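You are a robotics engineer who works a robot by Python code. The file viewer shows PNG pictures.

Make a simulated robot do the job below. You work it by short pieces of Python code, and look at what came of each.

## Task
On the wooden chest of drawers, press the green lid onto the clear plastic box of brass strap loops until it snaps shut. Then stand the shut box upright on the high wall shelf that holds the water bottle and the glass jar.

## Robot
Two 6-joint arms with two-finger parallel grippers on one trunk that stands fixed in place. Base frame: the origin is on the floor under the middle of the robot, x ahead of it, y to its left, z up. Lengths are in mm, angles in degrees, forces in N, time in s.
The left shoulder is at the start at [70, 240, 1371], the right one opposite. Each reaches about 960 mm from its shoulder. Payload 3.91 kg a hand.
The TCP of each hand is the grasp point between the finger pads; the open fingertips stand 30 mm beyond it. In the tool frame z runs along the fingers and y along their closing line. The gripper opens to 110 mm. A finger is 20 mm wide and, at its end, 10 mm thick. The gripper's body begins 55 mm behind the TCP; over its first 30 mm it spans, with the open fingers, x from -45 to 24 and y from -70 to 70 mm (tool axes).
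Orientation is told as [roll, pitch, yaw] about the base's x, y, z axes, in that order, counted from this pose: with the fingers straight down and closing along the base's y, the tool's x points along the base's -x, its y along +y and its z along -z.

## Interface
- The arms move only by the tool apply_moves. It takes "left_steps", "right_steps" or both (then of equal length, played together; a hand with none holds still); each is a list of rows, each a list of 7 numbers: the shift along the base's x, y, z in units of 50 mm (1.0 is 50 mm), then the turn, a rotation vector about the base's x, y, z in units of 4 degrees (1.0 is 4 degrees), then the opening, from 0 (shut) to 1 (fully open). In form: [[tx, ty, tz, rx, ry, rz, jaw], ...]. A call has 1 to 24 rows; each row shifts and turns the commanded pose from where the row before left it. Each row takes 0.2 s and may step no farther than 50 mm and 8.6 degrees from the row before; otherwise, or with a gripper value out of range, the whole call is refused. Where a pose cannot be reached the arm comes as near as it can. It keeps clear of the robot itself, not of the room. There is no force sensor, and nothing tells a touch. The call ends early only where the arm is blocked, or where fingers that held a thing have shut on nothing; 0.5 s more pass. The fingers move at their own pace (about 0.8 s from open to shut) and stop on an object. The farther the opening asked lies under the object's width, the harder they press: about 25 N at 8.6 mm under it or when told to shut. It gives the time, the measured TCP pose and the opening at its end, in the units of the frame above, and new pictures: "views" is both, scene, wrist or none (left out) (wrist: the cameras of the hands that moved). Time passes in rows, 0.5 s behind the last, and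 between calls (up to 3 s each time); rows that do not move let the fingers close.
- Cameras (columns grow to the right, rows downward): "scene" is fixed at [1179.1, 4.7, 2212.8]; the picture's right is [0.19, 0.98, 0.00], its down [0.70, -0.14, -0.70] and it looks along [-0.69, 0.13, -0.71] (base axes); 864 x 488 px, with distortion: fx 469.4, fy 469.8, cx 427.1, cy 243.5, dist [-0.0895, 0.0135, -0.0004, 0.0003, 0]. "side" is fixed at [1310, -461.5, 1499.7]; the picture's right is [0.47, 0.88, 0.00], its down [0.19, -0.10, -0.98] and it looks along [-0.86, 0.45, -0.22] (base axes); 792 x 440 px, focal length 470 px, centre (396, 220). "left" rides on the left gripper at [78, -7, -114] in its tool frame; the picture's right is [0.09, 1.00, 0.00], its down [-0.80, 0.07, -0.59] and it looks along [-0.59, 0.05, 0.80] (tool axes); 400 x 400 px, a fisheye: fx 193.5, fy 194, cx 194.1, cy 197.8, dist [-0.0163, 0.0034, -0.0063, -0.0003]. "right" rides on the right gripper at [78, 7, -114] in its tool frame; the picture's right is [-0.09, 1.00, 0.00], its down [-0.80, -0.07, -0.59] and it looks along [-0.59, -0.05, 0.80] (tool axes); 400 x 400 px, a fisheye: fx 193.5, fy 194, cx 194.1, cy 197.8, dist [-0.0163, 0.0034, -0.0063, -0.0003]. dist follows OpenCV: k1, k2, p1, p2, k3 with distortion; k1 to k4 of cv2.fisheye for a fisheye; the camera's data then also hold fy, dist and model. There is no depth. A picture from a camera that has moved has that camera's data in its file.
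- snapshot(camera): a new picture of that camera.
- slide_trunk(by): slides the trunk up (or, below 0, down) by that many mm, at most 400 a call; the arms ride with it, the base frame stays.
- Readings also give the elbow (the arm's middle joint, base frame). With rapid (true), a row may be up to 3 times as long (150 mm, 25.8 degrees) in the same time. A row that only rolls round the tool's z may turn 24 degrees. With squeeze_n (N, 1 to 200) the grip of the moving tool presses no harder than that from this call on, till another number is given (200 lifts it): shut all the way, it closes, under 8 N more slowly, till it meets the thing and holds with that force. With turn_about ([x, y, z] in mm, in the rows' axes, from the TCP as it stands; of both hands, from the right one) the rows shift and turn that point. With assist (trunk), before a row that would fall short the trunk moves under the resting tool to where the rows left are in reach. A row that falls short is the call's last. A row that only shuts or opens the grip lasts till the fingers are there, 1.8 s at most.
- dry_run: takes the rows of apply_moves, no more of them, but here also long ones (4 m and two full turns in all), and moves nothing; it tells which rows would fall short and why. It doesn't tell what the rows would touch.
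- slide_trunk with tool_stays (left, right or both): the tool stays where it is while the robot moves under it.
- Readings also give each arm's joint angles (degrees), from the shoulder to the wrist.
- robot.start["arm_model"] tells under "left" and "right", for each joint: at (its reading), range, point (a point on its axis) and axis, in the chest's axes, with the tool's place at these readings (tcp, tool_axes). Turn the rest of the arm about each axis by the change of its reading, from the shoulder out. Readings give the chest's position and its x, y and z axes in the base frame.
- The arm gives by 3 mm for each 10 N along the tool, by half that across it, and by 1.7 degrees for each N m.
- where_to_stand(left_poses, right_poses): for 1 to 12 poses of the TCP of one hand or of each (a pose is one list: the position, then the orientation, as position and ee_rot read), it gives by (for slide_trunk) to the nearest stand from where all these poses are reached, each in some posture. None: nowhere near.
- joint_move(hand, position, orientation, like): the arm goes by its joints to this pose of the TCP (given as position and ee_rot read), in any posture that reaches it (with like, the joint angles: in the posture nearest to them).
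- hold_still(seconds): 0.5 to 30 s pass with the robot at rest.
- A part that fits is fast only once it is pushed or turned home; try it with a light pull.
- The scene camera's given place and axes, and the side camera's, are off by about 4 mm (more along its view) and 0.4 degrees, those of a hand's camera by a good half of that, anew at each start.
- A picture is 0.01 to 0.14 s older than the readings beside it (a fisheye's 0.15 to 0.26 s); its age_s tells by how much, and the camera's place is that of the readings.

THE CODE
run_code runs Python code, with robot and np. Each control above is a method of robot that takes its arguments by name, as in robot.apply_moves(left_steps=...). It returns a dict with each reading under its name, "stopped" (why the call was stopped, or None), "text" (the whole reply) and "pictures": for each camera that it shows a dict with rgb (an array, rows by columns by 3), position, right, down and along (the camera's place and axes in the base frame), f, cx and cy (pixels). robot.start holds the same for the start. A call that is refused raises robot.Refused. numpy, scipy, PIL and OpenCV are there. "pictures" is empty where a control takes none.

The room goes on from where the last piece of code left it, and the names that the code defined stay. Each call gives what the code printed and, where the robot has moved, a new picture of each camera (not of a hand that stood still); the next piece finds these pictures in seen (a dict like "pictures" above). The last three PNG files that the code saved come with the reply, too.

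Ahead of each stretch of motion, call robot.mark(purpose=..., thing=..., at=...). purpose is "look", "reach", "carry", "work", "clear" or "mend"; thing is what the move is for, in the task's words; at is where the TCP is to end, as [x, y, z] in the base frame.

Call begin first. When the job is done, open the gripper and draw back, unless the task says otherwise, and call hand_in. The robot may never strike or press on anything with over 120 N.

Request:
begin()

```text
The code runs in /workdir/runs/start0.
clock: 0.0
left_position: [453.5, 527.1, 1468.1]
left_ee_rot: [0.0, -0.1, -0.1]
left_grip_width: 109.8
left_joint angles: [-0.1, 135.3, 0.0, 93.5, 135.2, -87.3, 2.5]
left_elbow: [89.7, 530.4, 1665.7]
right_position: [351.8, -530.3, 1440.3]
right_ee_rot: [0.0, 0.1, 0.0]
right_grip_width: 110.0
right_joint angles: [26.3, 110.4, 0.0, 109.5, 117.8, -108.3, 19.2]
right_elbow: [24.0, -624.3, 1505.0]
trunk travel left (down, up): [-866.0, 74.0]
chest position: [2.2, 0.1, 1371.0]
chest axes: [[1.0, 0.0, -0.0016], [0.0, 1.0, 0.0002], [0.0016, -0.0002, 1.0]]
at 0 s; pictures: scene, right, left, side
```

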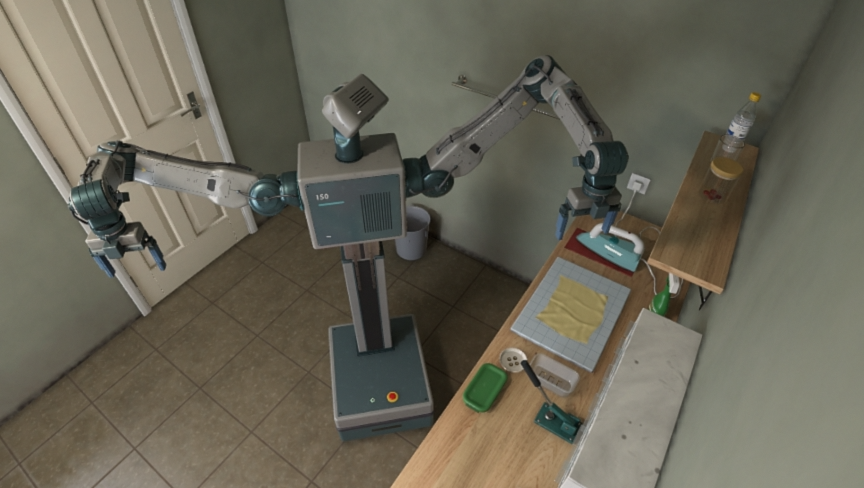

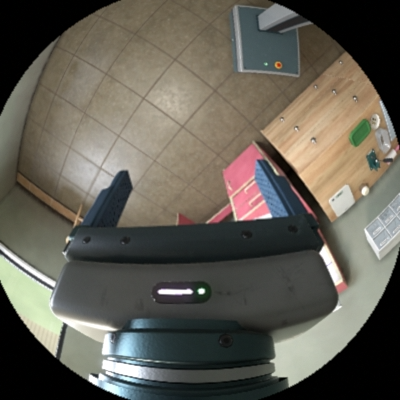

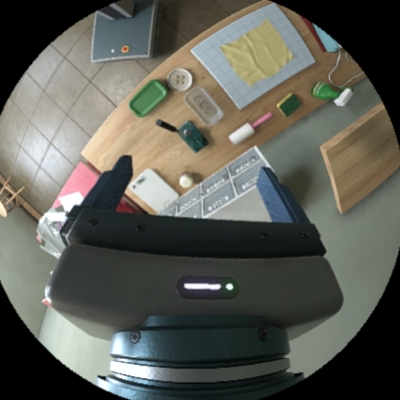

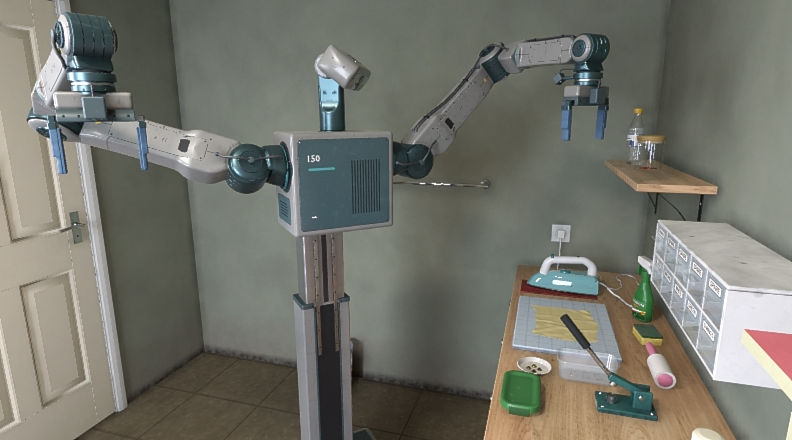

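```python
from PIL import Image
import cv2, json
S=robot.start
print(S.keys())
print(S['text'])
print(S['arm_model'])
for k,p in S['pictures'].items():
    print(k,{a:(b if a!='rgb' else b.shape) for a,b in p.items()})
def crop(p,box,sc,name):
    im=Image.fromarray(p['rgb'] if isinstance(p,dict) else p).crop(box)
    im=im.resize((int(im.width*sc),int(im.height*sc)),Image.BICUBIC); im.save(name)
P0=S['pictures']
crop(P0['scene'],(440,320,620,460),6,'a.png')
crop(P0['side'],(480,300,700,440),5,'b.png')
crop(P0['left'],(110,50,250,170),7,'c.png')
```

```text
dict_keys(['stopped', 'text', 'clock', 'left_position', 'left_ee_rot', 'left_grip_width', 'left_joint angles', 'left_elbow', 'right_position', 'right_ee_rot', 'right_grip_width', 'right_joint angles', 'right_elbow', 'trunk travel left (down, up)', 'chest position', 'chest axes', 'pictures', 'arm_model'])
clock: 0.0
left_position: [453.5, 527.1, 1468.1]
left_ee_rot: [0.0, -0.1, -0.1]
left_grip_width: 109.8
left_joint angles: [-0.1, 135.3, 0.0, 93.5, 135.2, -87.3, 2.5]
left_elbow: [89.7, 530.4, 1665.7]
right_position: [351.8, -530.3, 1440.3]
right_ee_rot: [0.0, 0.1, 0.0]
right_grip_width: 110.0
right_joint angles: [26.3, 110.4, 0.0, 109.5, 117.8, -108.3, 19.2]
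right_elbow: [24.0, -624.3, 1505.0]
trunk travel left (down, up): [-866.0, 74.0]
chest position: [2.2, 0.1, 1371.0]
chest axes: [[1.0, 0.0, -0.0016], [0.0, 1.0, 0.0002], [0.0016, -0.0002, 1.0]]
{'left': {'at': [-0.15, 135.26, 0.0, 93.52, 135.22, -87.29, 2.49], 'range': [[-66.0, 170.0], [-23.0, 147.0], [0.0, 0.0], [2.0, 144.0], [-164.0, 164.0], [-115.0, 115.0], [-172.0, 172.0]], 'point': [[67.8, 166.1, 0.8], [67.8, 240.3, 0.7], [67.9, 326.9, 88.1], [88.1, 528.9, 291.9], [204.3, 538.0, 301.0], [448.7, 527.4, 290.0], [448.8, 527.4, 235.0]], 'axis': [[0.0, -1.0, 0.0002], [1.0, 0.0, -0.001], [0.0, 0.0, 0.0], [-0.0007, 0.7102, -0.704], [-0.9981, 0.0432, 0.0446], [-0.0432, -0.9991, 0.0004], [-0.0027, 0.0005, 1.0]], 'slides': [False, False, False, False, False, False, False], 'tcp': [449.2, 527.3, 100.0], 'tool_axes': [[-1.0, -0.0003, -0.0027], [-0.0003, 1.0, -0.0005], [0.0027, -0.0005, -1.0]]}, 'right': {'at': [26.33, 110.42, 0.0, 109.48, 117.79, -108.27, 19.21], 'range': [[-66.0, 170.0], [-23.0, 147.0], [0.0, 0.0], [2.0, 144.0], [-164.0, 164.0], [-115.0, 115.0], [-172.0, 172.0]], 'point': [[67.8, -165.5, 0.8], [67.8, -239.7, 0.8], [48.7, -355.0, 39.3], [22.1, -623.9, 137.9], [128.4, -605.6, 183.1], [347.7, -529.1, 260.3], [347.8, -529.1, 205.3]], 'axis': [[0.0, -1.0, 0.0002], [-0.8955, -0.0001, -0.445], [0.0, 0.0, 0.0], [-0.417, 0.3491, 0.8392], [0.8961, 0.3125, 0.3153], [0.3291, -0.9443, 0.0008], [0.002, -0.0001, -1.0]], 'slides': [False, False, False, False, False, False, False], 'tcp': [348.1, -529.1, 70.3], 'tool_axes': [[-1.0, -0.0001, -0.002], [-0.0001, 1.0, -0.0001], [0.002, -0.0001, -1.0]]}}
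scene {'position': array([1179.1,    4.7, 2212.8]), 'right': array([0.1919, 0.9814, 0.    ]), 'down': array([ 0.698 , -0.1365, -0.703 ]), 'along': array([-0.6899,  0.1349, -0.7112]), 'f': 469.4, 'cx': 427.1, 'cy': 243.5, 'fy': 469.8, 'dist': array([-0.0895,  0.0135, -0.0004,  0.0003,  0.    ]), 'model': 'radial', 'age_s': 0.051, 'rgb': (488, 864, 3)}
right {'position': array([ 274.4, -521.7, 1553.8]), 'right': array([ 8.90e-02,  9.96e-01, -5.00e-04]), 'down': array([ 0.8014, -0.0714,  0.5939]), 'along': array([ 0.5915, -0.0532, -0.8045]), 'f': 193.5, 'cx': 194.1, 'cy': 197.8, 'fy': 194.0, 'dist': array([-0.0163,  0.0034, -0.0063, -0.0003]), 'model': 'fisheye', 'age_s': 0.206, 'rgb': (400, 400, 3)}
left {'position': array([ 375.6,  519.7, 1582.2]), 'right': array([-8.830e-02,  9.961e-01, -2.000e-04]), 'down': array([0.8002, 0.0711, 0.5954]), 'along': array([ 0.5931,  0.0524, -0.8034]), 'f': 193.5, 'cx': 194.1, 'cy': 197.8, 'fy': 194.0, 'dist': array([-0.0163,  0.0034, -0.0063, -0.0003]), 'model': 'fisheye', 'age_s': 0.232, 'rgb': (400, 400, 3)}
side {'position': array([1310. , -461.5, 1499.7]), 'right': array([0.466 , 0.8848, 0.    ]), 'down': array([ 0.1925, -0.1014, -0.976 ]), 'along': array([-0.8636,  0.4548, -0.2176]), 'f': 470.1, 'cx': 396.0, 'cy': 220.0, 'age_s': 0.022, 'rgb': (440, 792, 3)}
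at 0 s; pictures: a.png, b.png, c.png
```

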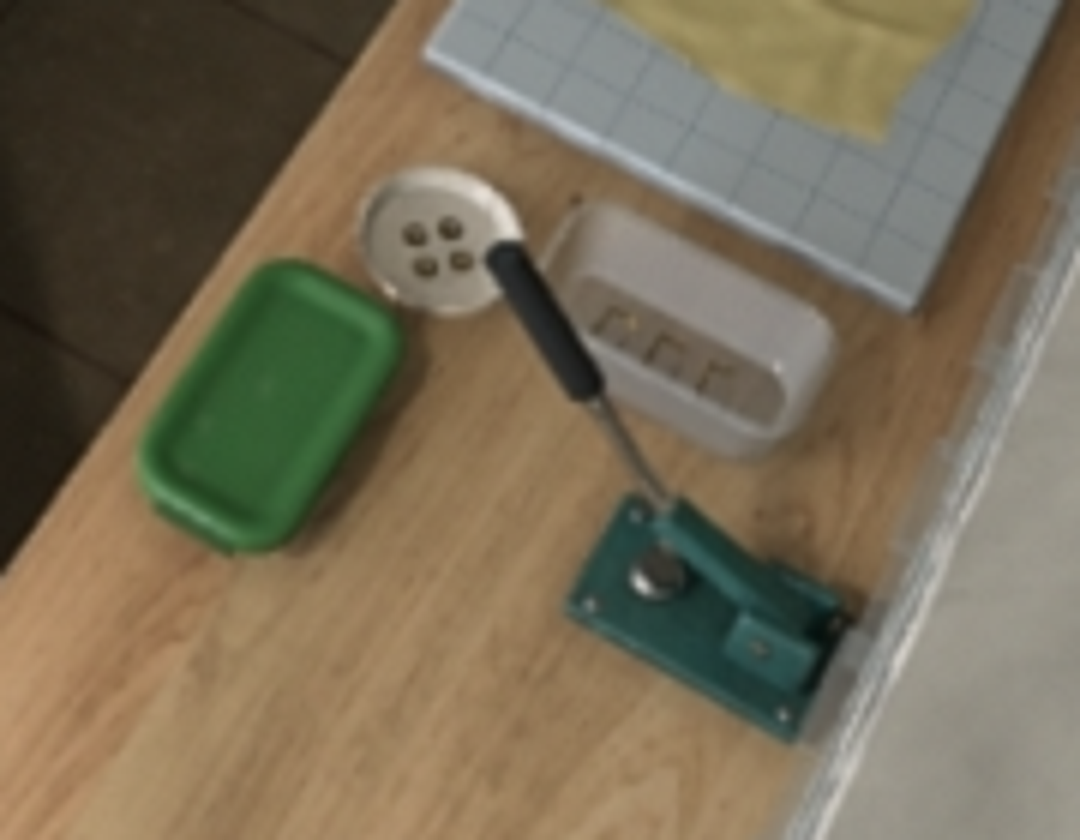

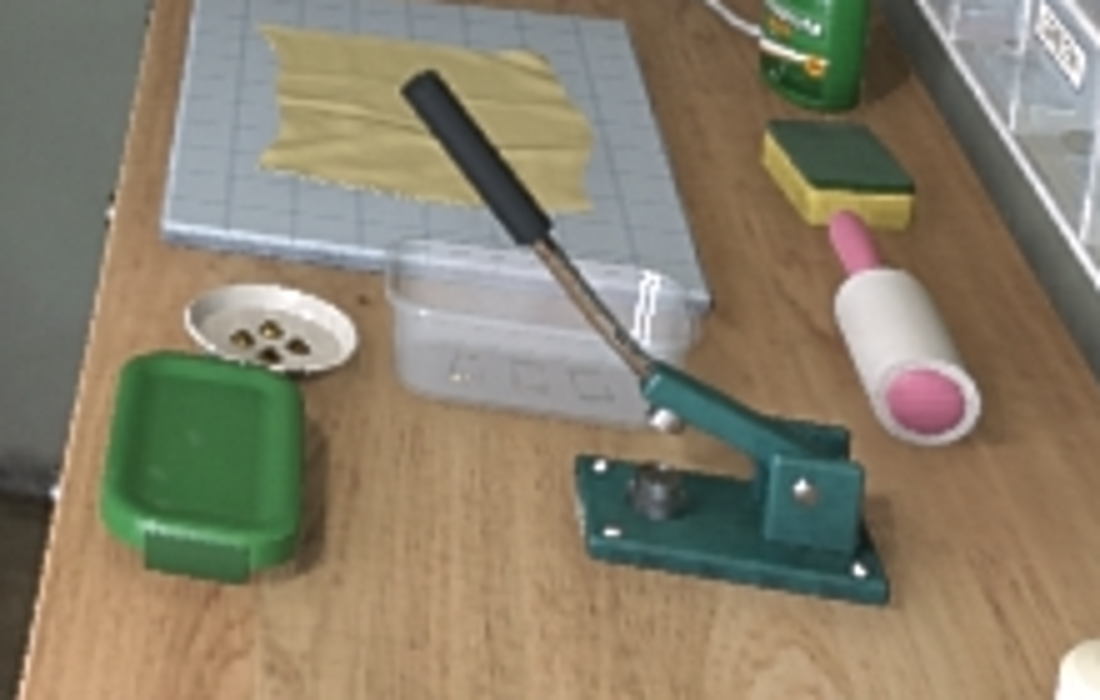

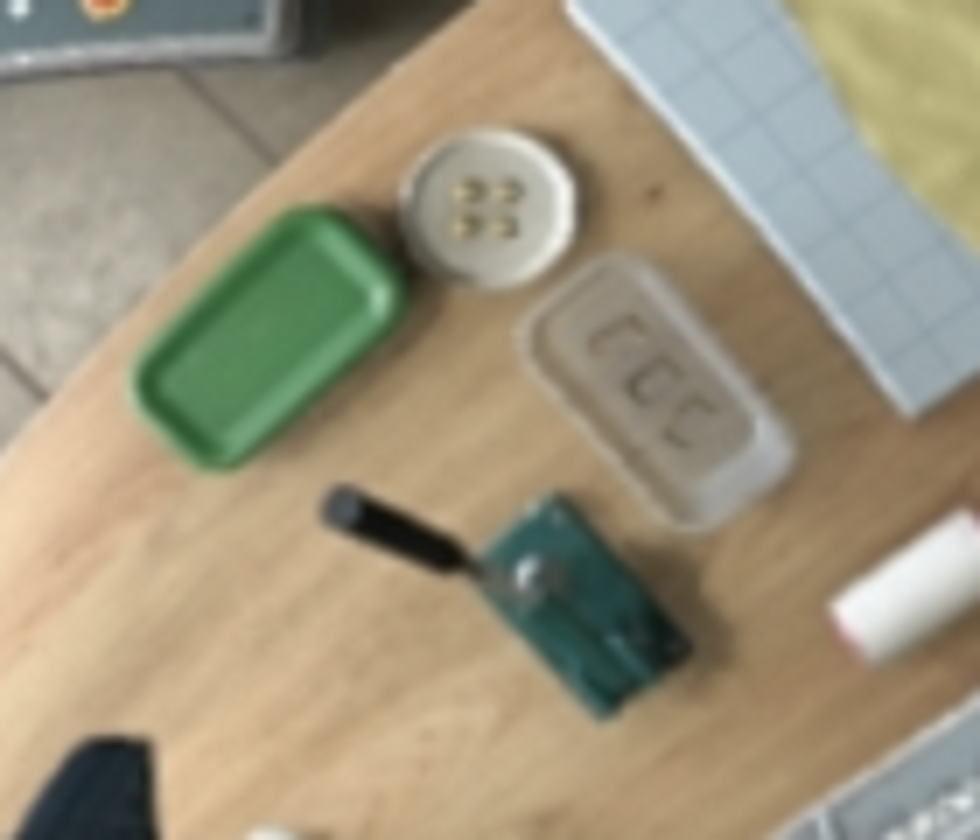

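```python
from scipy.spatial.transform import Rotation as Rot
from scipy.optimize import least_squares
np.set_printoptions(precision=1,suppress=True,linewidth=150)
def camR(p): return np.array([p['right'],p['down'],p['along']],float)
def proj(p,X):
    X=np.atleast_2d(np.array(X,float)); c=(X-p['position'])@camR(p).T
    fx=p['f']; fy=p.get('fy',fx); m=p.get('model')
    if m=='fisheye':
        r=np.hypot(c[:,0],c[:,1]); th=np.arctan2(r,c[:,2]); k=p['dist']
        td=th*(1+k[0]*th**2+k[1]*th**4+k[2]*th**6+k[3]*th**8)
        x=c[:,0]/np.maximum(r,1e-9)*td; y=c[:,1]/np.maximum(r,1e-9)*td
    else:
        x=c[:,0]/c[:,2]; y=c[:,1]/c[:,2]
        if m=='radial':
            k1,k2,p1,p2,k3=p['dist']; r2=x*x+y*y; s=1+k1*r2+k2*r2**2+k3*r2**3
            x,y=x*s+2*p1*x*y+p2*(r2+2*x*x), y*s+p1*(r2+2*y*y)+2*p2*x*y
    return np.stack([fx*x+p['cx'],fy*y+p['cy']],1)
def ray(p,uv):
    fx=p['f']; fy=p.get('fy',fx); m=p.get('model')
    x=(uv[0]-p['cx'])/fx; y=(uv[1]-p['cy'])/fy
    if m=='fisheye':
        td=np.hypot(x,y); th=td; k=p['dist']
        for _ in range(30): th=td/(1+k[0]*th**2+k[1]*th**4+k[2]*th**6+k[3]*th**8)
        c=np.array([x/max(td,1e-9)*np.sin(th),y/max(td,1e-9)*np.sin(th),np.cos(th)])
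    else:
        if m=='radial':
            x,y=cv2.undistortPointsIter(np.array([[[x,y]]],float),np.eye(3),np.array(p['dist']),None,None,(3,50,1e-10))[0,0]
        c=np.array([x,y,1.])
    d=np.linalg.solve(camR(p),c); return d/np.linalg.norm(d)
def onz(p,uv,z):
    d=ray(p,uv); return p['position']+d*(z-p['position'][2])/d[2]
def tri(*obs):
    A=np.zeros((3,3));b=np.zeros(3)
    for p,uv in obs:
        d=ray(p,uv);M=np.eye(3)-np.outer(d,d);A+=M;b+=M@p['position']
    X=np.linalg.solve(A,b)
    return X,[np.round(proj(p,X)[0]-uv,1).tolist() for p,uv in obs]
def un(box,sc,uv): return np.array([box[0]+(uv[0]+.5)/sc-.5,box[1]+(uv[1]+.5)/sc-.5])
A=lambda uv:(P0['scene'],un((440,320),6,uv))
B=lambda uv:(P0['side'],un((480,300),5,uv))
C=lambda uv:(P0['left'],un((110,50),7,uv))
print('knot',tri(A((576,200)),B((364,299)),C((655,191))))
print('mat corner',tri(A((914,306)),B((710,298)),C((912,413))))
print('mat corner2',tri(A((425,53)),B((163,228)),C((568,8))))
print('lever tip',tri(A((503,255)),B((420,84)),C((343,507))))
print('screw',tri(A((637,513)),B((600,466))))
print('screw',tri(A((589,604)),B((612,532))))
print('screw',tri(A((783,714)),B((859,570))))
print('anvil',tri(A((660,570)),B((657,478)),C((537,575))))
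print('dish',tri(A((441,238)),B((271,330)),C((490,207))))
print('lid',tri(A((272,400)),B((207,450)),C((270,337))))
print('lid spot',tri(A((265,384)),B((195,436))))
print('loop mid',tri(A((665,355)),B((530,378)),C((653,377))))
crop(P0['scene'],(620,70,800,330),4,'a.png')
crop(P0['side'],(590,90,750,250),6,'b.png')
crop(P0['left'],(250,60,400,240),5,'c.png')
```

```text
knot (array([385.3, 554.5, 776.9]), [[1.1, -1.7], [-1.2, 1.3], [-0.4, 1.1]])
mat corner (array([497.8, 716.6, 789.8]), [[1.2, -2.0], [-1.3, 1.7], [-0.5, 1.2]])
mat corner2 (array([277.3, 494.8, 789. ]), [[1.2, -1.3], [-0.4, 1.1], [-0.8, 0.4]])
lever tip (array([ 531.5,  422.5, 1001.3]), [[1.1, -1.8], [-0.9, 1.7], [-0.5, 1.1]])
screw (array([596.3, 504.4, 804.3]), [[0.2, 0.2], [-0.3, -0.1]])
screw (array([638.9, 461.5, 805.2]), [[0.1, 0.1], [-0.1, -0.0]])
screw (array([716. , 537.7, 807. ]), [[0.0, 0.1], [-0.1, -0.0]])
anvil (array([622. , 509.3, 804.4]), [[0.7, -2.2], [-1.8, 2.1], [0.1, 1.6]])
dish (array([401.4, 463.8, 789.2]), [[1.1, -1.5], [-1.2, 1.2], [-0.4, 0.9]])
lid (array([482.3, 341.1, 792.6]), [[1.6, -1.6], [-1.4, 1.7], [-0.6, 0.9]])
lid spot (array([488.1, 329.1, 813. ]), [[0.3, 0.3], [-0.5, -0.2]])
loop mid (array([496.7, 565.8, 781.5]), [[0.9, -1.0], [-1.7, 0.9], [-0.0, 1.0]])
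at 0 s; pictures: a.png, b.png, c.png
```

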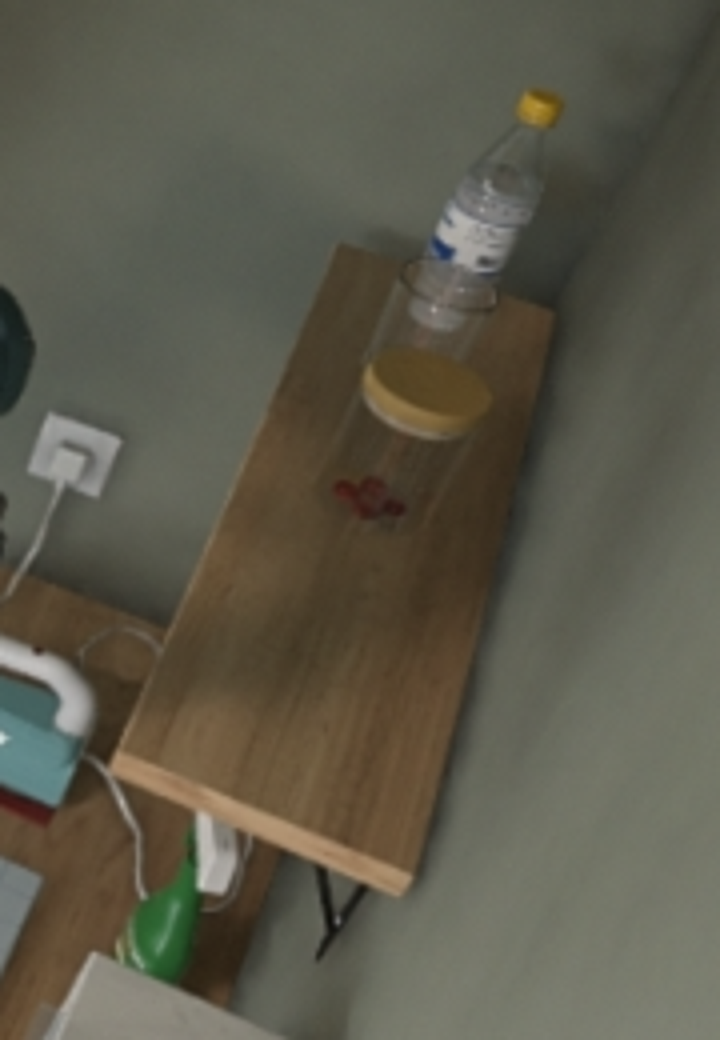

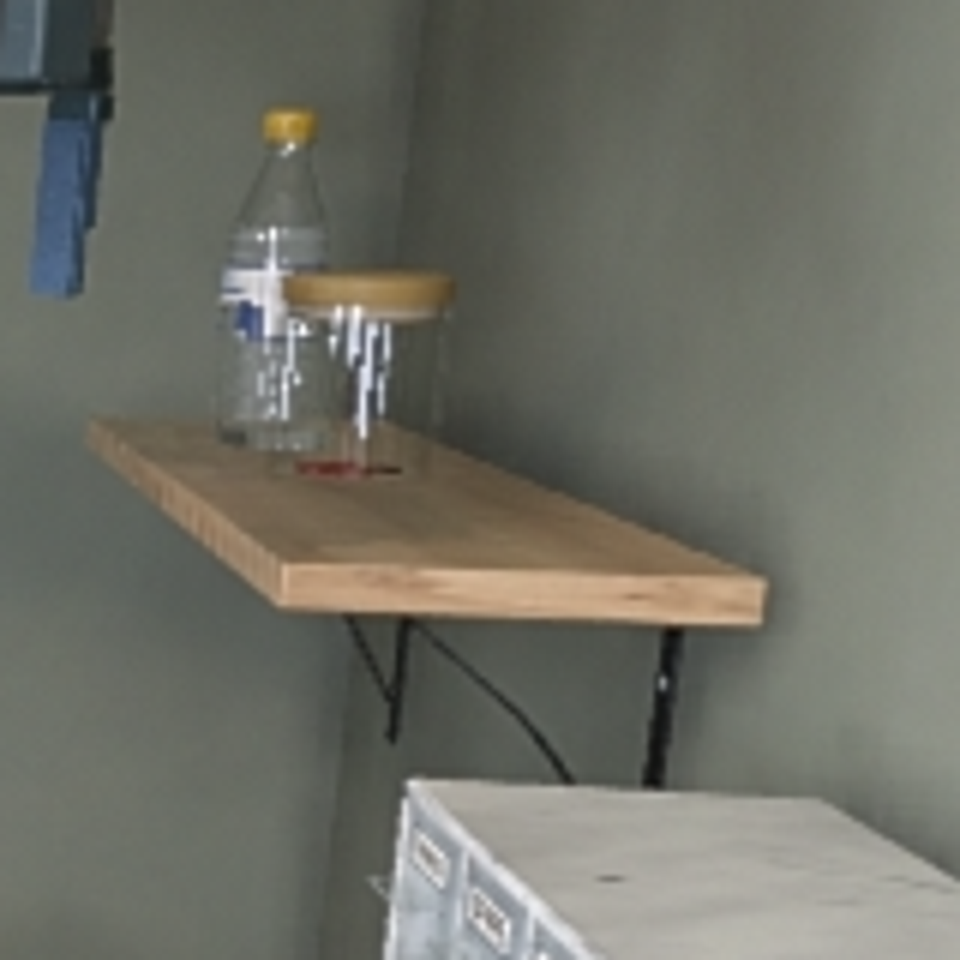

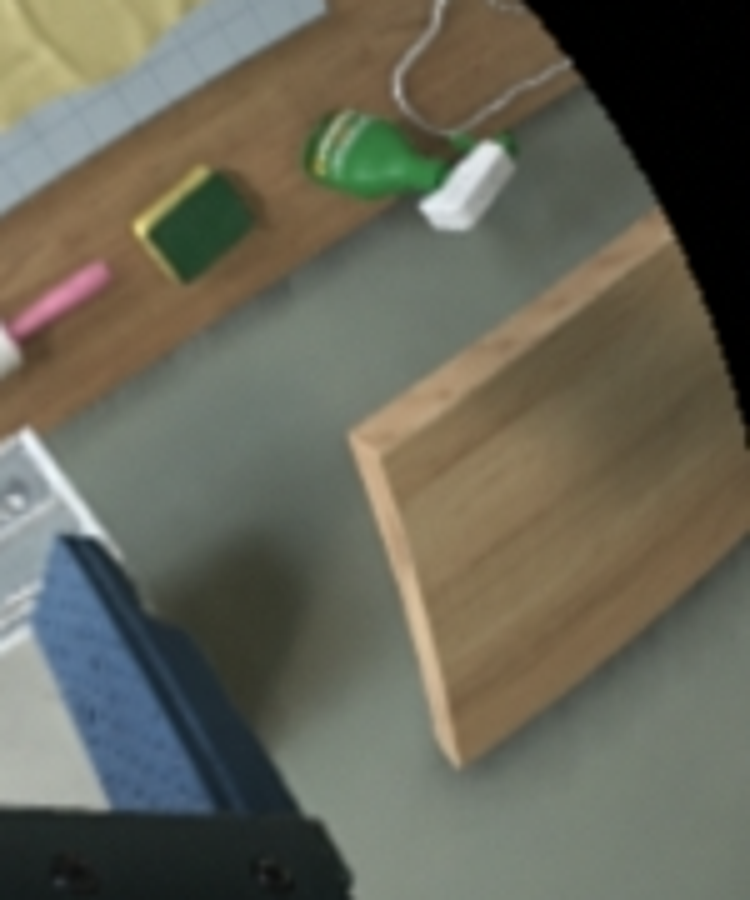

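```python
A2=lambda uv:(P0['scene'],un((620,70),4,uv))
B2=lambda uv:(P0['side'],un((590,90),6,uv))
C2=lambda uv:(P0['left'],un((250,60),5,uv))
print('shelf near front top',tri(A2((120,750)),B2((284,563)),C2((381,455))))
print('shelf near back top',tri(A2((412,876)),B2((768,578)),C2((460,768))))
print('shelf near front bot',tri(A2((111,772)),B2((280,608)),C2((349,433))))
print('shelf far front top',tri(A2((339,243)),B2((88,418))))
print('cap',tri(A2((540,105)),B2((291,124))))
print('jar lid',tri(A2((428,385)),B2((370,275))))
print('jar bottom',tri(A2((368,498)),B2((345,468))))
crop(P0['scene'],(530,130,660,260),7,'a.png')
crop(P0['side'],(530,20,650,150),7,'b.png')
crop(P0['right'],(290,90,400,230),7,'c.png')
```

```text
shelf near front top (array([ 457. ,  760.9, 1306.3]), [[0.5, -2.6], [0.0, 1.6], [-1.6, 1.4]])
shelf near back top (array([ 597.6,  897.7, 1306.9]), [[1.3, -2.8], [-0.6, 2.1], [-1.5, 1.3]])
shelf near front bot (array([ 457.9,  760.8, 1284.9]), [[0.3, -2.5], [0.1, 1.6], [-1.3, 1.4]])
shelf far front top (array([ -81.2, 1299. , 1311.7]), [[-1.0, -0.6], [1.0, 0.3]])
cap (array([  43.7, 1313.3, 1518.5]), [[-0.9, -0.6], [0.9, 0.2]])
jar lid (array([ 273.6, 1074.8, 1431.6]), [[-0.8, -0.5], [0.9, 0.2]])
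jar bottom (array([ 269.5, 1078.7, 1320.9]), [[-0.8, -0.6], [0.9, 0.2]])
at 0 s; pictures: a.png, b.png, c.png
```

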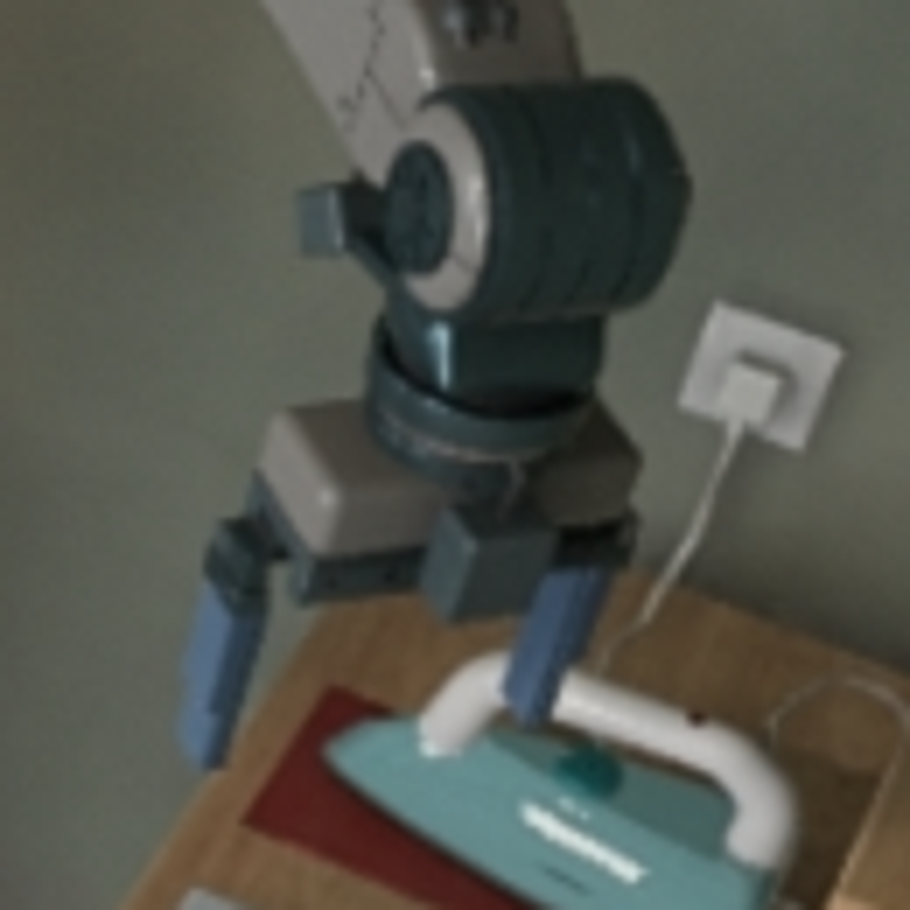

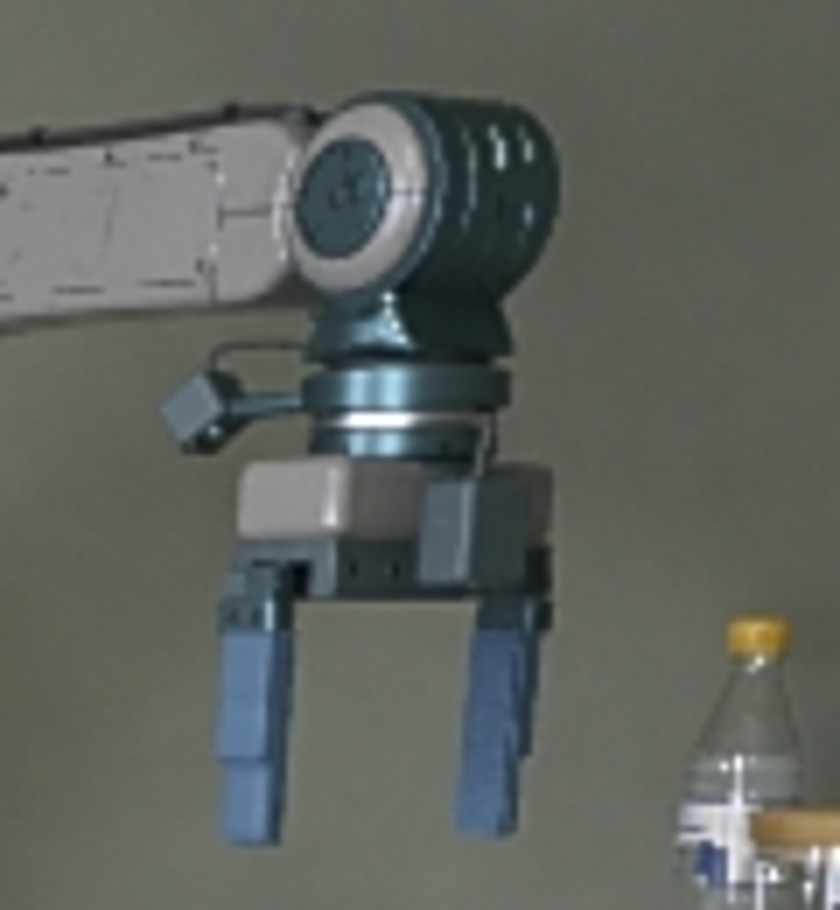

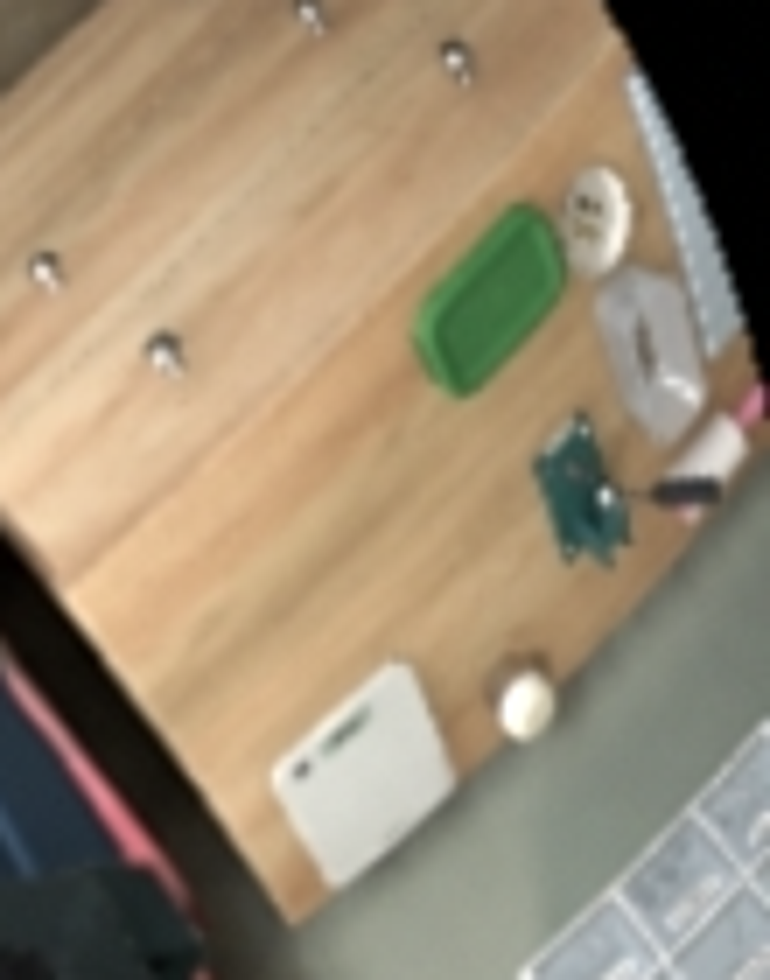

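```python
def montage(items,name):
    ims=[]
    for p,box,sc in items:
        im=Image.fromarray(p['rgb'] if isinstance(p,dict) else p).crop(box); ims.append(im.resize((int(im.width*sc),int(im.height*sc)),Image.BICUBIC))
    W=sum(i.width for i in ims);H=max(i.height for i in ims);o=Image.new('RGB',(W,H));x=0
    for i in ims:o.paste(i,(x,0));x+=i.width
    o.save(name)
montage([(P0['scene'],(80,210,180,290),7),(P0['side'],(45,110,155,190),7)],'a.png')
montage([(P0['scene'],(320,350,440,450),5),(P0['left'],(85,10,165,70),6),(P0['right'],(225,20,305,85),6)],'b.png')
crop(P0['side'],(630,200,792,400),5,'c.png')
for h in('left','right'):
    t=np.array(S[h+'_position'])
    pts=[t+[0,s*60,-30] for s in(-1,1)]
    print(h,proj(P0['scene'],pts),proj(P0['side'],pts))
print(un((530,130),7,(207,760)),un((530,130),7,(527,712)),un((530,20),7,(252,841)),un((530,20),7,(486,833)))
```

```text
left [[558.7 233. ]
 [604.4 226.5]] [[565.  140.4]
 [598.1 139.3]]
right [[112.3 272.2]
 [162.8 265.3]] [[ 61.8 169.8]
 [142.6 166.3]]
[559.1 238.1] [604.9 231.3] [565.6 139.7] [599.  138.6]
at 0 s; pictures: a.png, b.png, c.png
```

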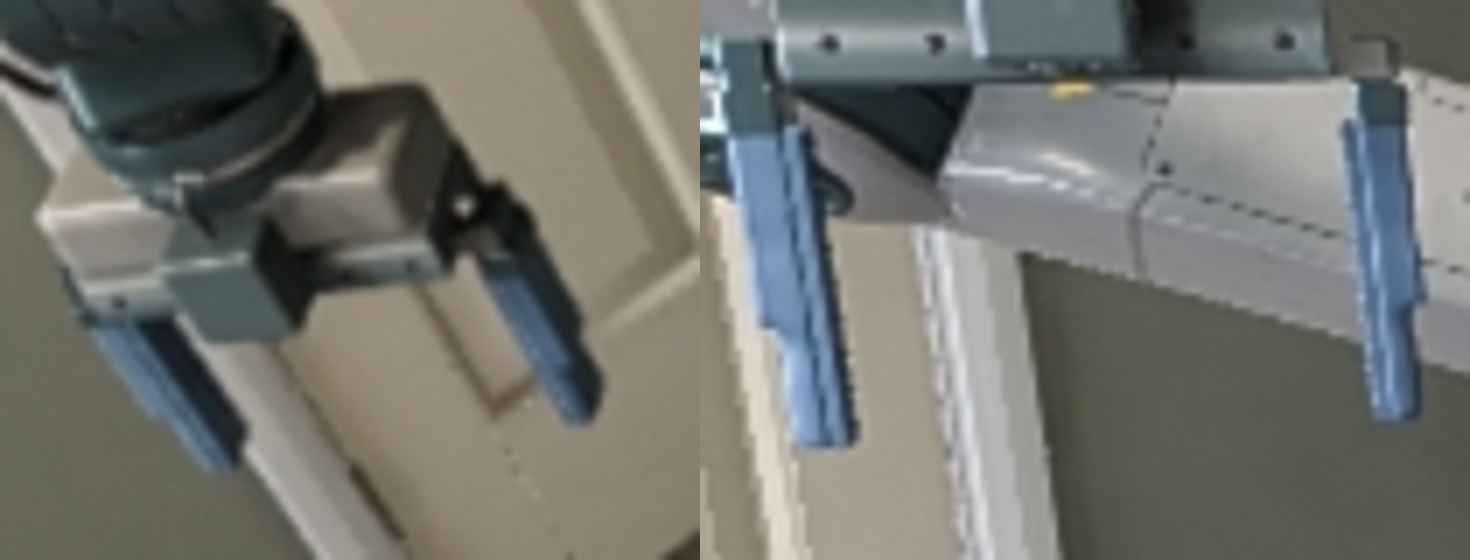

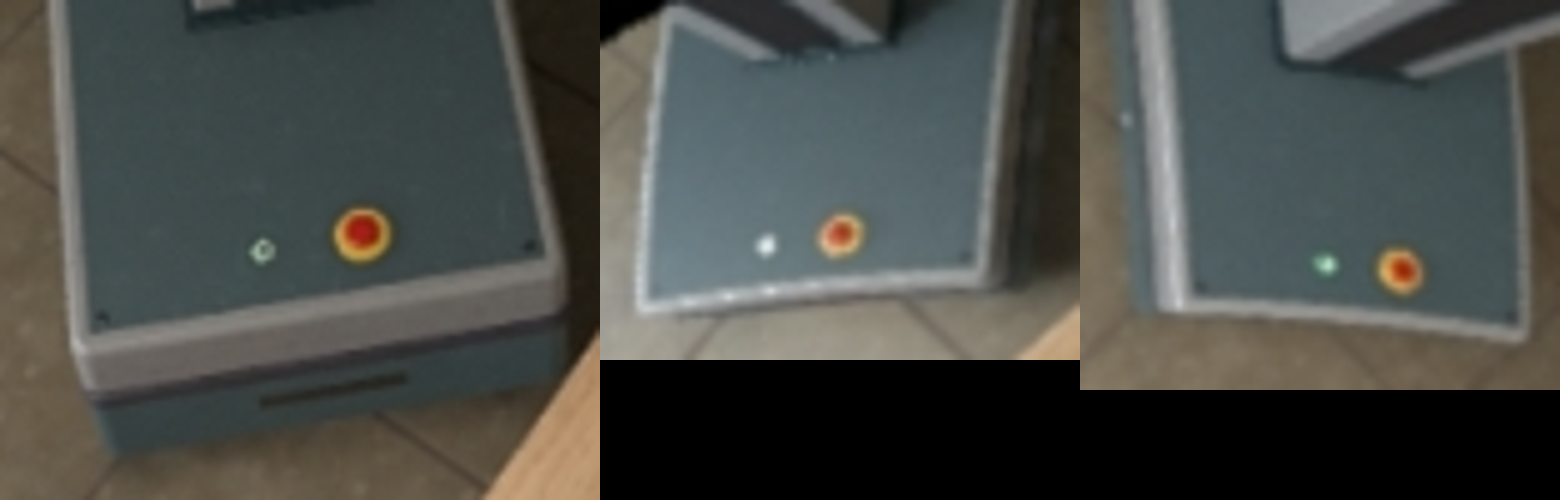

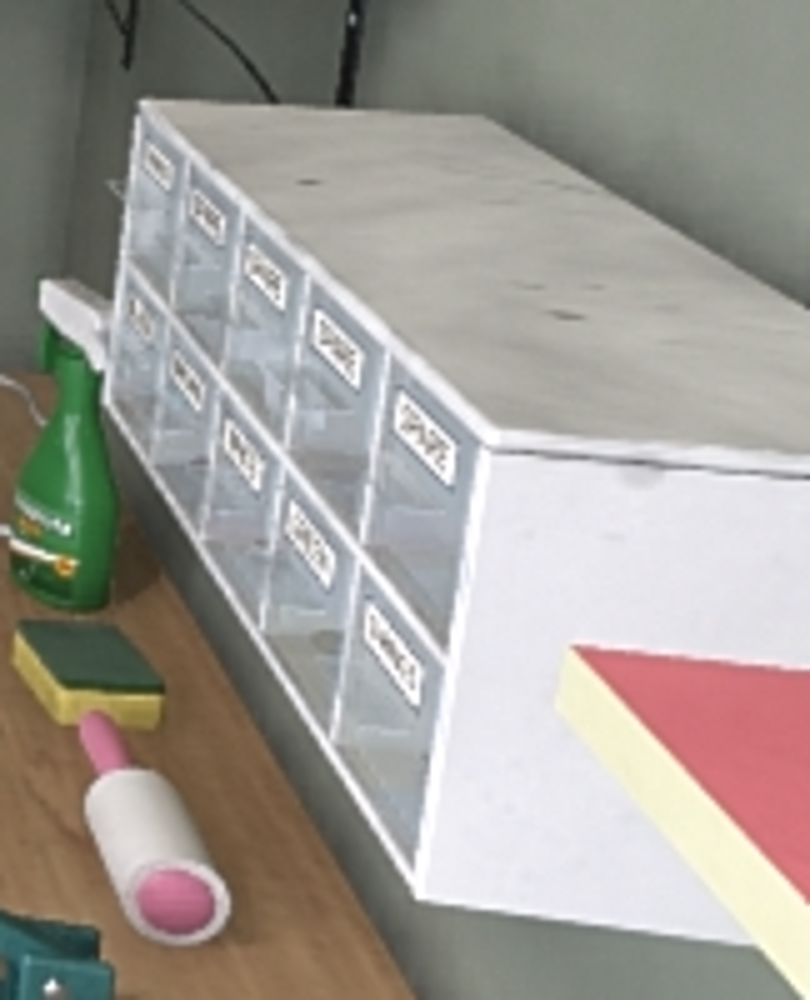

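```python
for k in P0: P0[k]['name']=k
CORR={k:np.zeros(6) for k in P0}
def cor(p,c=None):
    c=CORR[p['name']] if c is None else c
    q=dict(p);R=camR(p);U,_,Vt=np.linalg.svd(R);R=U@Vt
    q['position']=p['position']+R.T@c[:3]
    R2=Rot.from_rotvec(np.radians(c[3:])).as_matrix()@R
    q['right'],q['down'],q['along']=R2;return q
def O(p,org,sc,uv,dx=0): return (p,un(org,sc,(uv[0]-dx,uv[1])))
sc_,si_,le_,ri_=P0['scene'],P0['side'],P0['left'],P0['right']
D=lambda uv:(P0['right'],un((290,90),7,uv))
PT={
'knot':[A((576,200)),B((364,299)),C((655,191))],
'mat1':[A((914,306)),B((710,298)),C((912,413))],
'mat2':[A((425,53)),B((163,228)),C((568,8))],
'lever':[A((503,255)),B((420,84)),C((343,507)),D((715,490))],
's1':[A((637,513)),B((600,466)),D((582,427))],
's2':[A((589,604)),B((612,532)),D((541,468))],
's3':[A((783,714)),B((859,570)),D((570,550))],
'dish':[A((441,238)),B((271,330)),C((490,207)),D((597,221))],
'sh1':[A2((120,750)),B2((284,563)),C2((381,455))],
'sh2':[A2((412,876)),B2((768,578)),C2((460,768))],
'sh3':[A2((111,772)),B2((280,608)),C2((349,433))],
'sh4':[A2((339,243)),B2((88,418))],
'cap':[A2((540,105)),B2((291,124))],
'jar':[A2((428,385)),B2((370,275))],
'led':[O(sc_,(320,350),5,(262,250)),O(le_,(85,10),6,(766,244),600),O(ri_,(225,20),6,(1326,264),1080)],
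'estop':[O(sc_,(320,350),5,(362,235)),O(le_,(85,10),6,(841,235),600),O(ri_,(225,20),6,(1400,271),1080)],
'bs':[O(sc_,(320,350),5,(531,246)),O(le_,(85,10),6,(965,257),600),O(ri_,(225,20),6,(1511,317),1080)],
'bs2':[O(sc_,(320,350),5,(102,319)),O(ri_,(225,20),6,(1201,287),1080)],
'cab1':[A2((94,954)),O(si_,(630,200),5,(141,101)),C2((27,428))],
}
tl=np.array(S['left_position']);tr=np.array(S['right_position'])
KN=[(tl+[10,-60,-30],O(sc_,(530,130),7,(205,767))),(tl+[10,60,-30],O(sc_,(530,130),7,(527,720))),
(tr+[10,-60,-30],O(sc_,(80,210),7,(221,468))),(tr+[10,60,-30],O(sc_,(80,210),7,(578,421))),
(tl+[0,-60,-30],O(si_,(530,20),7,(252,843))),(tl+[0,60,-30],O(si_,(530,20),7,(486,835))),
(tr+[5,-60,-30],O(si_,(45,110),7,(825,446),700)),(tr+[5,60,-30],O(si_,(45,110),7,(1396,420),700))]
names=['scene','side','left','right']
def bundle():
    keys=list(PT)
    X0=np.concatenate([tri(*[(cor(p),uv) for p,uv in PT[k]])[0] for k in keys])
    def res(v):
        c={n:v[6*i:6*i+6] for i,n in enumerate(names)};r=[];cache={}
        def g(p):
            if id(p) not in cache: cache[id(p)]=cor(p,c[p['name']])
            return cache[id(p)]
        for n in names:
            s=np.array([3,3,5,.3,.3,.3]) if n in('scene','side') else np.array([1.7,1.7,2.5,.17,.17,.17])
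            r+=list(c[n]/s)
        for j,k in enumerate(keys):
            X=v[24+3*j:27+3*j]
            for p,uv in PT[k]: r+=list((proj(g(p),X)[0]-uv)/0.35)
        for X,(p,uv) in KN: r+=list((proj(g(p),X)[0]-uv)/0.6)
        return np.array(r)
    s=least_squares(res,np.concatenate([np.concatenate([CORR[n] for n in names]),X0]),loss='soft_l1')
    for i,n in enumerate(names): CORR[n]=s.x[6*i:6*i+6]; print(n,np.round(CORR[n],2).tolist())
    out={}
    for j,k in enumerate(keys):
        X=s.x[24+3*j:27+3*j];out[k]=X;print(k,X,[np.round(proj(cor(p),X)[0]-uv,1).tolist() for p,uv in PT[k]])
    print([np.round(proj(cor(p),X)[0]-uv,1).tolist() for X,(p,uv) in KN])
    return out
XX=bundle()
def T(*obs): return tri(*[(cor(p),uv) for p,uv in obs])
```

```text
scene [1.32, -2.48, -2.65, -0.19, 0.0, 0.26]
side [-0.54, -1.01, -0.71, -0.03, 0.08, -0.39]
left [-0.02, 2.05, -1.11, 0.02, 0.09, 0.06]
right [0.2, -0.65, -0.82, -0.13, -0.16, 0.01]
knot [382.4 554.6 778.3] [[-0.0, 0.0], [-0.1, -0.0], [0.1, 0.1]]
mat1 [494.9 717.3 790.5] [[-0.0, -0.0], [-0.1, 0.0], [0.1, 0.2]]
mat2 [272.4 495.  789.5] [[0.0, 0.1], [0.3, 0.0], [-0.3, -0.9]]
lever [ 529.4  422.9 1003.9] [[-0.0, -0.2], [0.2, -0.0], [-0.1, 0.1], [-0.7, -0.3]]
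s1 [581.9 516.5 790. ] [[0.1, 0.1], [-0.1, 0.0], [0.2, 0.0]]
s2 [624.7 473.3 790.1] [[-0.1, -0.2], [-0.0, 0.2], [0.6, 0.3]]
s3 [702.7 551.5 791.2] [[0.0, -0.1], [-0.0, 0.1], [0.0, 0.2]]
dish [398.9 463.6 791.4] [[-0.1, 0.1], [0.1, -0.2], [0.0, 0.0], [-0.4, -0.2]]
sh1 [ 454.7  763.  1307.6] [[-0.0, -0.1], [0.5, -0.1], [-0.2, -0.2]]
sh2 [ 595.3  900.1 1307.6] [[0.4, -0.1], [-0.2, 0.1], [-0.3, -0.0]]
sh3 [ 455.6  762.7 1286.1] [[-0.3, -0.0], [0.6, -0.1], [0.0, -0.1]]
sh4 [-110.2 1328.  1304.7] [[-0.1, -0.1], [0.2, 0.1]]
cap [  17.6 1342.7 1515. ] [[0.2, 0.1], [-0.3, -0.1]]
jar [ 254.1 1097.3 1426.9] [[0.1, 0.1], [-0.1, -0.0]]
led [188.2 -46.9 263. ] [[0.0, 0.1], [-0.1, -0.0], [0.1, -0.2]]
estop [187.8  43.1 259.6] [[0.1, 0.1], [-0.1, -0.0], [0.0, -0.1]]
bs [225.7 189.1 258.5] [[-0.1, 0.1], [0.1, -0.1], [0.1, -0.0]]
bs2 [ 226.2 -192.   260.9] [[0.0, -0.0], [-0.1, 0.1]]
cab1 [ 558.   714.  1225.9] [[-0.8, 0.0], [-0.2, 0.3], [18.6, 28.3]]
[[0.7, -0.0], [0.5, 0.3], [0.0, 0.1], [-0.2, -0.0], [-0.3, -0.1], [-0.6, -0.3], [0.3, 0.1], [-0.3, -0.4]]
at 0 s; pictures: none, as the robot has not moved
```

```python
PT['cab1']=PT['cab1'][:2]
XX=bundle()
Wd=np.array([1,1,0])/2**.5; Ud=np.array([-1,1,0])/2**.5; Zd=np.array([0,0,1.])
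def wu(X): X=np.array(X,float); return np.stack([X@Wd,X@Ud,X[...,2]],-1)
def fw(w,u,z): return w*Wd+u*Ud+z*Zd
for k in XX: print(k,wu(XX[k]))
from PIL import ImageDraw
def ortho(p,z,wr,ur,s=2.5,grid=20):
    ws=np.arange(wr[0],wr[1],1/s);us=np.arange(ur[1],ur[0],-1/s)
    Wg,Ug=np.meshgrid(ws,us);X=Wg[...,None]*Wd+Ug[...,None]*Ud+z*Zd
    uv=proj(cor(p),X.reshape(-1,3)).reshape(*Wg.shape,2).astype(np.float32)
    im=Image.fromarray(cv2.remap(p['rgb'],uv[...,0],uv[...,1],cv2.INTER_CUBIC));d=ImageDraw.Draw(im)
    for w in range(int(np.ceil(wr[0]/grid))*grid,int(wr[1]),grid):
        d.text(((w-wr[0])*s-8,0),str(w),fill='yellow')
        for u in range(int(np.ceil(ur[0]/grid))*grid,int(ur[1]),grid):
            x=(w-wr[0])*s;y=(ur[1]-u)*s;d.ellipse((x-1,y-1,x+1,y+1),fill='red')
    for u in range(int(np.ceil(ur[0]/grid))*grid,int(ur[1]),grid): d.text((0,(ur[1]-u)*s-5),str(u),fill='yellow')
    return im
def hcat(ims,name):
    o=Image.new('RGB',(sum(i.width for i in ims),max(i.height for i in ims)));x=0
    for i in ims:o.paste(i,(x,0));x+=i.width
    o.save(name)
hcat([ortho(P0[k],800,(500,680),(-220,20),2.5) for k in names],'a.png')
hcat([ortho(P0[k],835,(640,860),(-40,140),2.7) for k in names[:3]],'b.png')
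print('cab near top',wu(T(O(si_,(630,200),5,(490,432)),(sc_,np.array([568,488.])))[0]))
for z in (1226,): print(wu(onz(cor(si_),un((630,200),5,(490,432)),z)),wu(onz(cor(si_),un((630,200),5,(483,114)),z)))
d=ray(cor(si_),un((630,200),5,(416,898)));o=cor(si_)['position'];print('cab bottom',wu(o+d*(900-o@Wd)/(d@Wd)))
```

```text
scene [1.31, -2.62, -2.64, -0.19, -0.0, 0.26]
side [-0.27, -0.86, -0.97, -0.04, 0.09, -0.4]
left [-0.33, 1.37, -0.82, 0.03, 0.08, 0.03]
right [0.16, -0.66, -0.91, -0.13, -0.16, 0.02]
knot [382.2 554.7 778. ] [[-0.1, -0.0], [-0.1, -0.0], [0.1, 0.1]]
mat1 [494.8 717.5 790.3] [[-0.0, -0.0], [-0.1, 0.0], [0.2, 0.3]]
mat2 [272.4 495.1 789.4] [[0.0, 0.1], [0.3, 0.0], [-0.2, -0.9]]
lever [ 529.2  423.  1003.6] [[-0.0, -0.2], [0.1, -0.0], [-0.0, 0.2], [-0.7, -0.3]]
s1 [581.8 516.7 789.7] [[0.1, 0.1], [-0.1, 0.0], [0.2, 0.0]]
s2 [624.6 473.5 789.9] [[-0.0, -0.2], [-0.0, 0.2], [0.6, 0.3]]
s3 [702.6 551.8 790.9] [[0.0, -0.1], [-0.0, 0.1], [0.0, 0.2]]
dish [398.7 463.8 791.2] [[-0.1, 0.1], [0.1, -0.2], [0.1, 0.0], [-0.4, -0.2]]
sh1 [ 454.5  762.9 1307.3] [[-0.1, -0.1], [0.3, -0.0], [-0.0, -0.1]]
sh2 [ 595.2  900.3 1307.3] [[0.4, -0.0], [-0.3, 0.1], [-0.1, 0.1]]
sh3 [ 455.4  762.4 1285.9] [[-0.5, 0.0], [0.4, -0.0], [0.1, -0.0]]
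sh4 [-110.3 1328.2 1304.7] [[-0.1, -0.1], [0.2, 0.1]]
cap [  17.5 1342.8 1515. ] [[0.2, 0.1], [-0.3, -0.1]]
jar [ 254.1 1097.5 1426.9] [[0.1, 0.1], [-0.1, -0.0]]
led [187.7 -46.7 261.9] [[0.0, 0.1], [-0.1, -0.0], [0.1, -0.2]]
estop [187.4  43.3 258.6] [[0.1, 0.1], [-0.1, -0.0], [0.0, -0.1]]
bs [225.3 189.3 257.6] [[-0.1, 0.1], [0.0, -0.1], [0.1, -0.0]]
bs2 [ 225.9 -191.9  260. ] [[0.0, -0.0], [-0.1, 0.1]]
cab1 [ 557.9  715.9 1226.1] [[-0.2, -0.1], [0.2, 0.1]]
[[0.7, 0.0], [0.5, 0.3], [0.0, 0.0], [-0.2, 0.0], [-0.4, -0.1], [-0.7, -0.3], [0.3, 0.1], [-0.3, -0.4]]
knot [662.5 122.  778. ]
mat1 [857.2 157.5 790.3]
mat2 [542.7 157.5 789.4]
lever [ 673.3  -75.1 1003.6]
s1 [776.8 -46.  789.7]
s2 [ 776.5 -106.8  789.9]
s3 [ 887.  -106.7  790.9]
dish [609.9  46.1 791.2]
sh1 [ 860.9  218.1 1307.3]
sh2 [1057.5  215.7 1307.3]
sh3 [ 861.1  217.1 1285.9]
sh4 [ 861.2 1017.1 1304.7]
cap [ 961.9  937.1 1515. ]
jar [ 955.7  596.4 1426.9]
led [  99.7 -165.8  261.9]
estop [ 163.2 -101.9  258.6]
bs [293.2 -25.4 257.6]
bs2 [  24.  -295.4  260. ]
cab1 [ 900.7  111.7 1226.1]
cab near top [ 901.  -424.1 1231.1]
[ 899.3 -403.1 1226. ] [1060.6  124.9 1226. ]
cab bottom [ 900.  -399.2 1055.8]
at 0 s; pictures: a.png, b.png
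```

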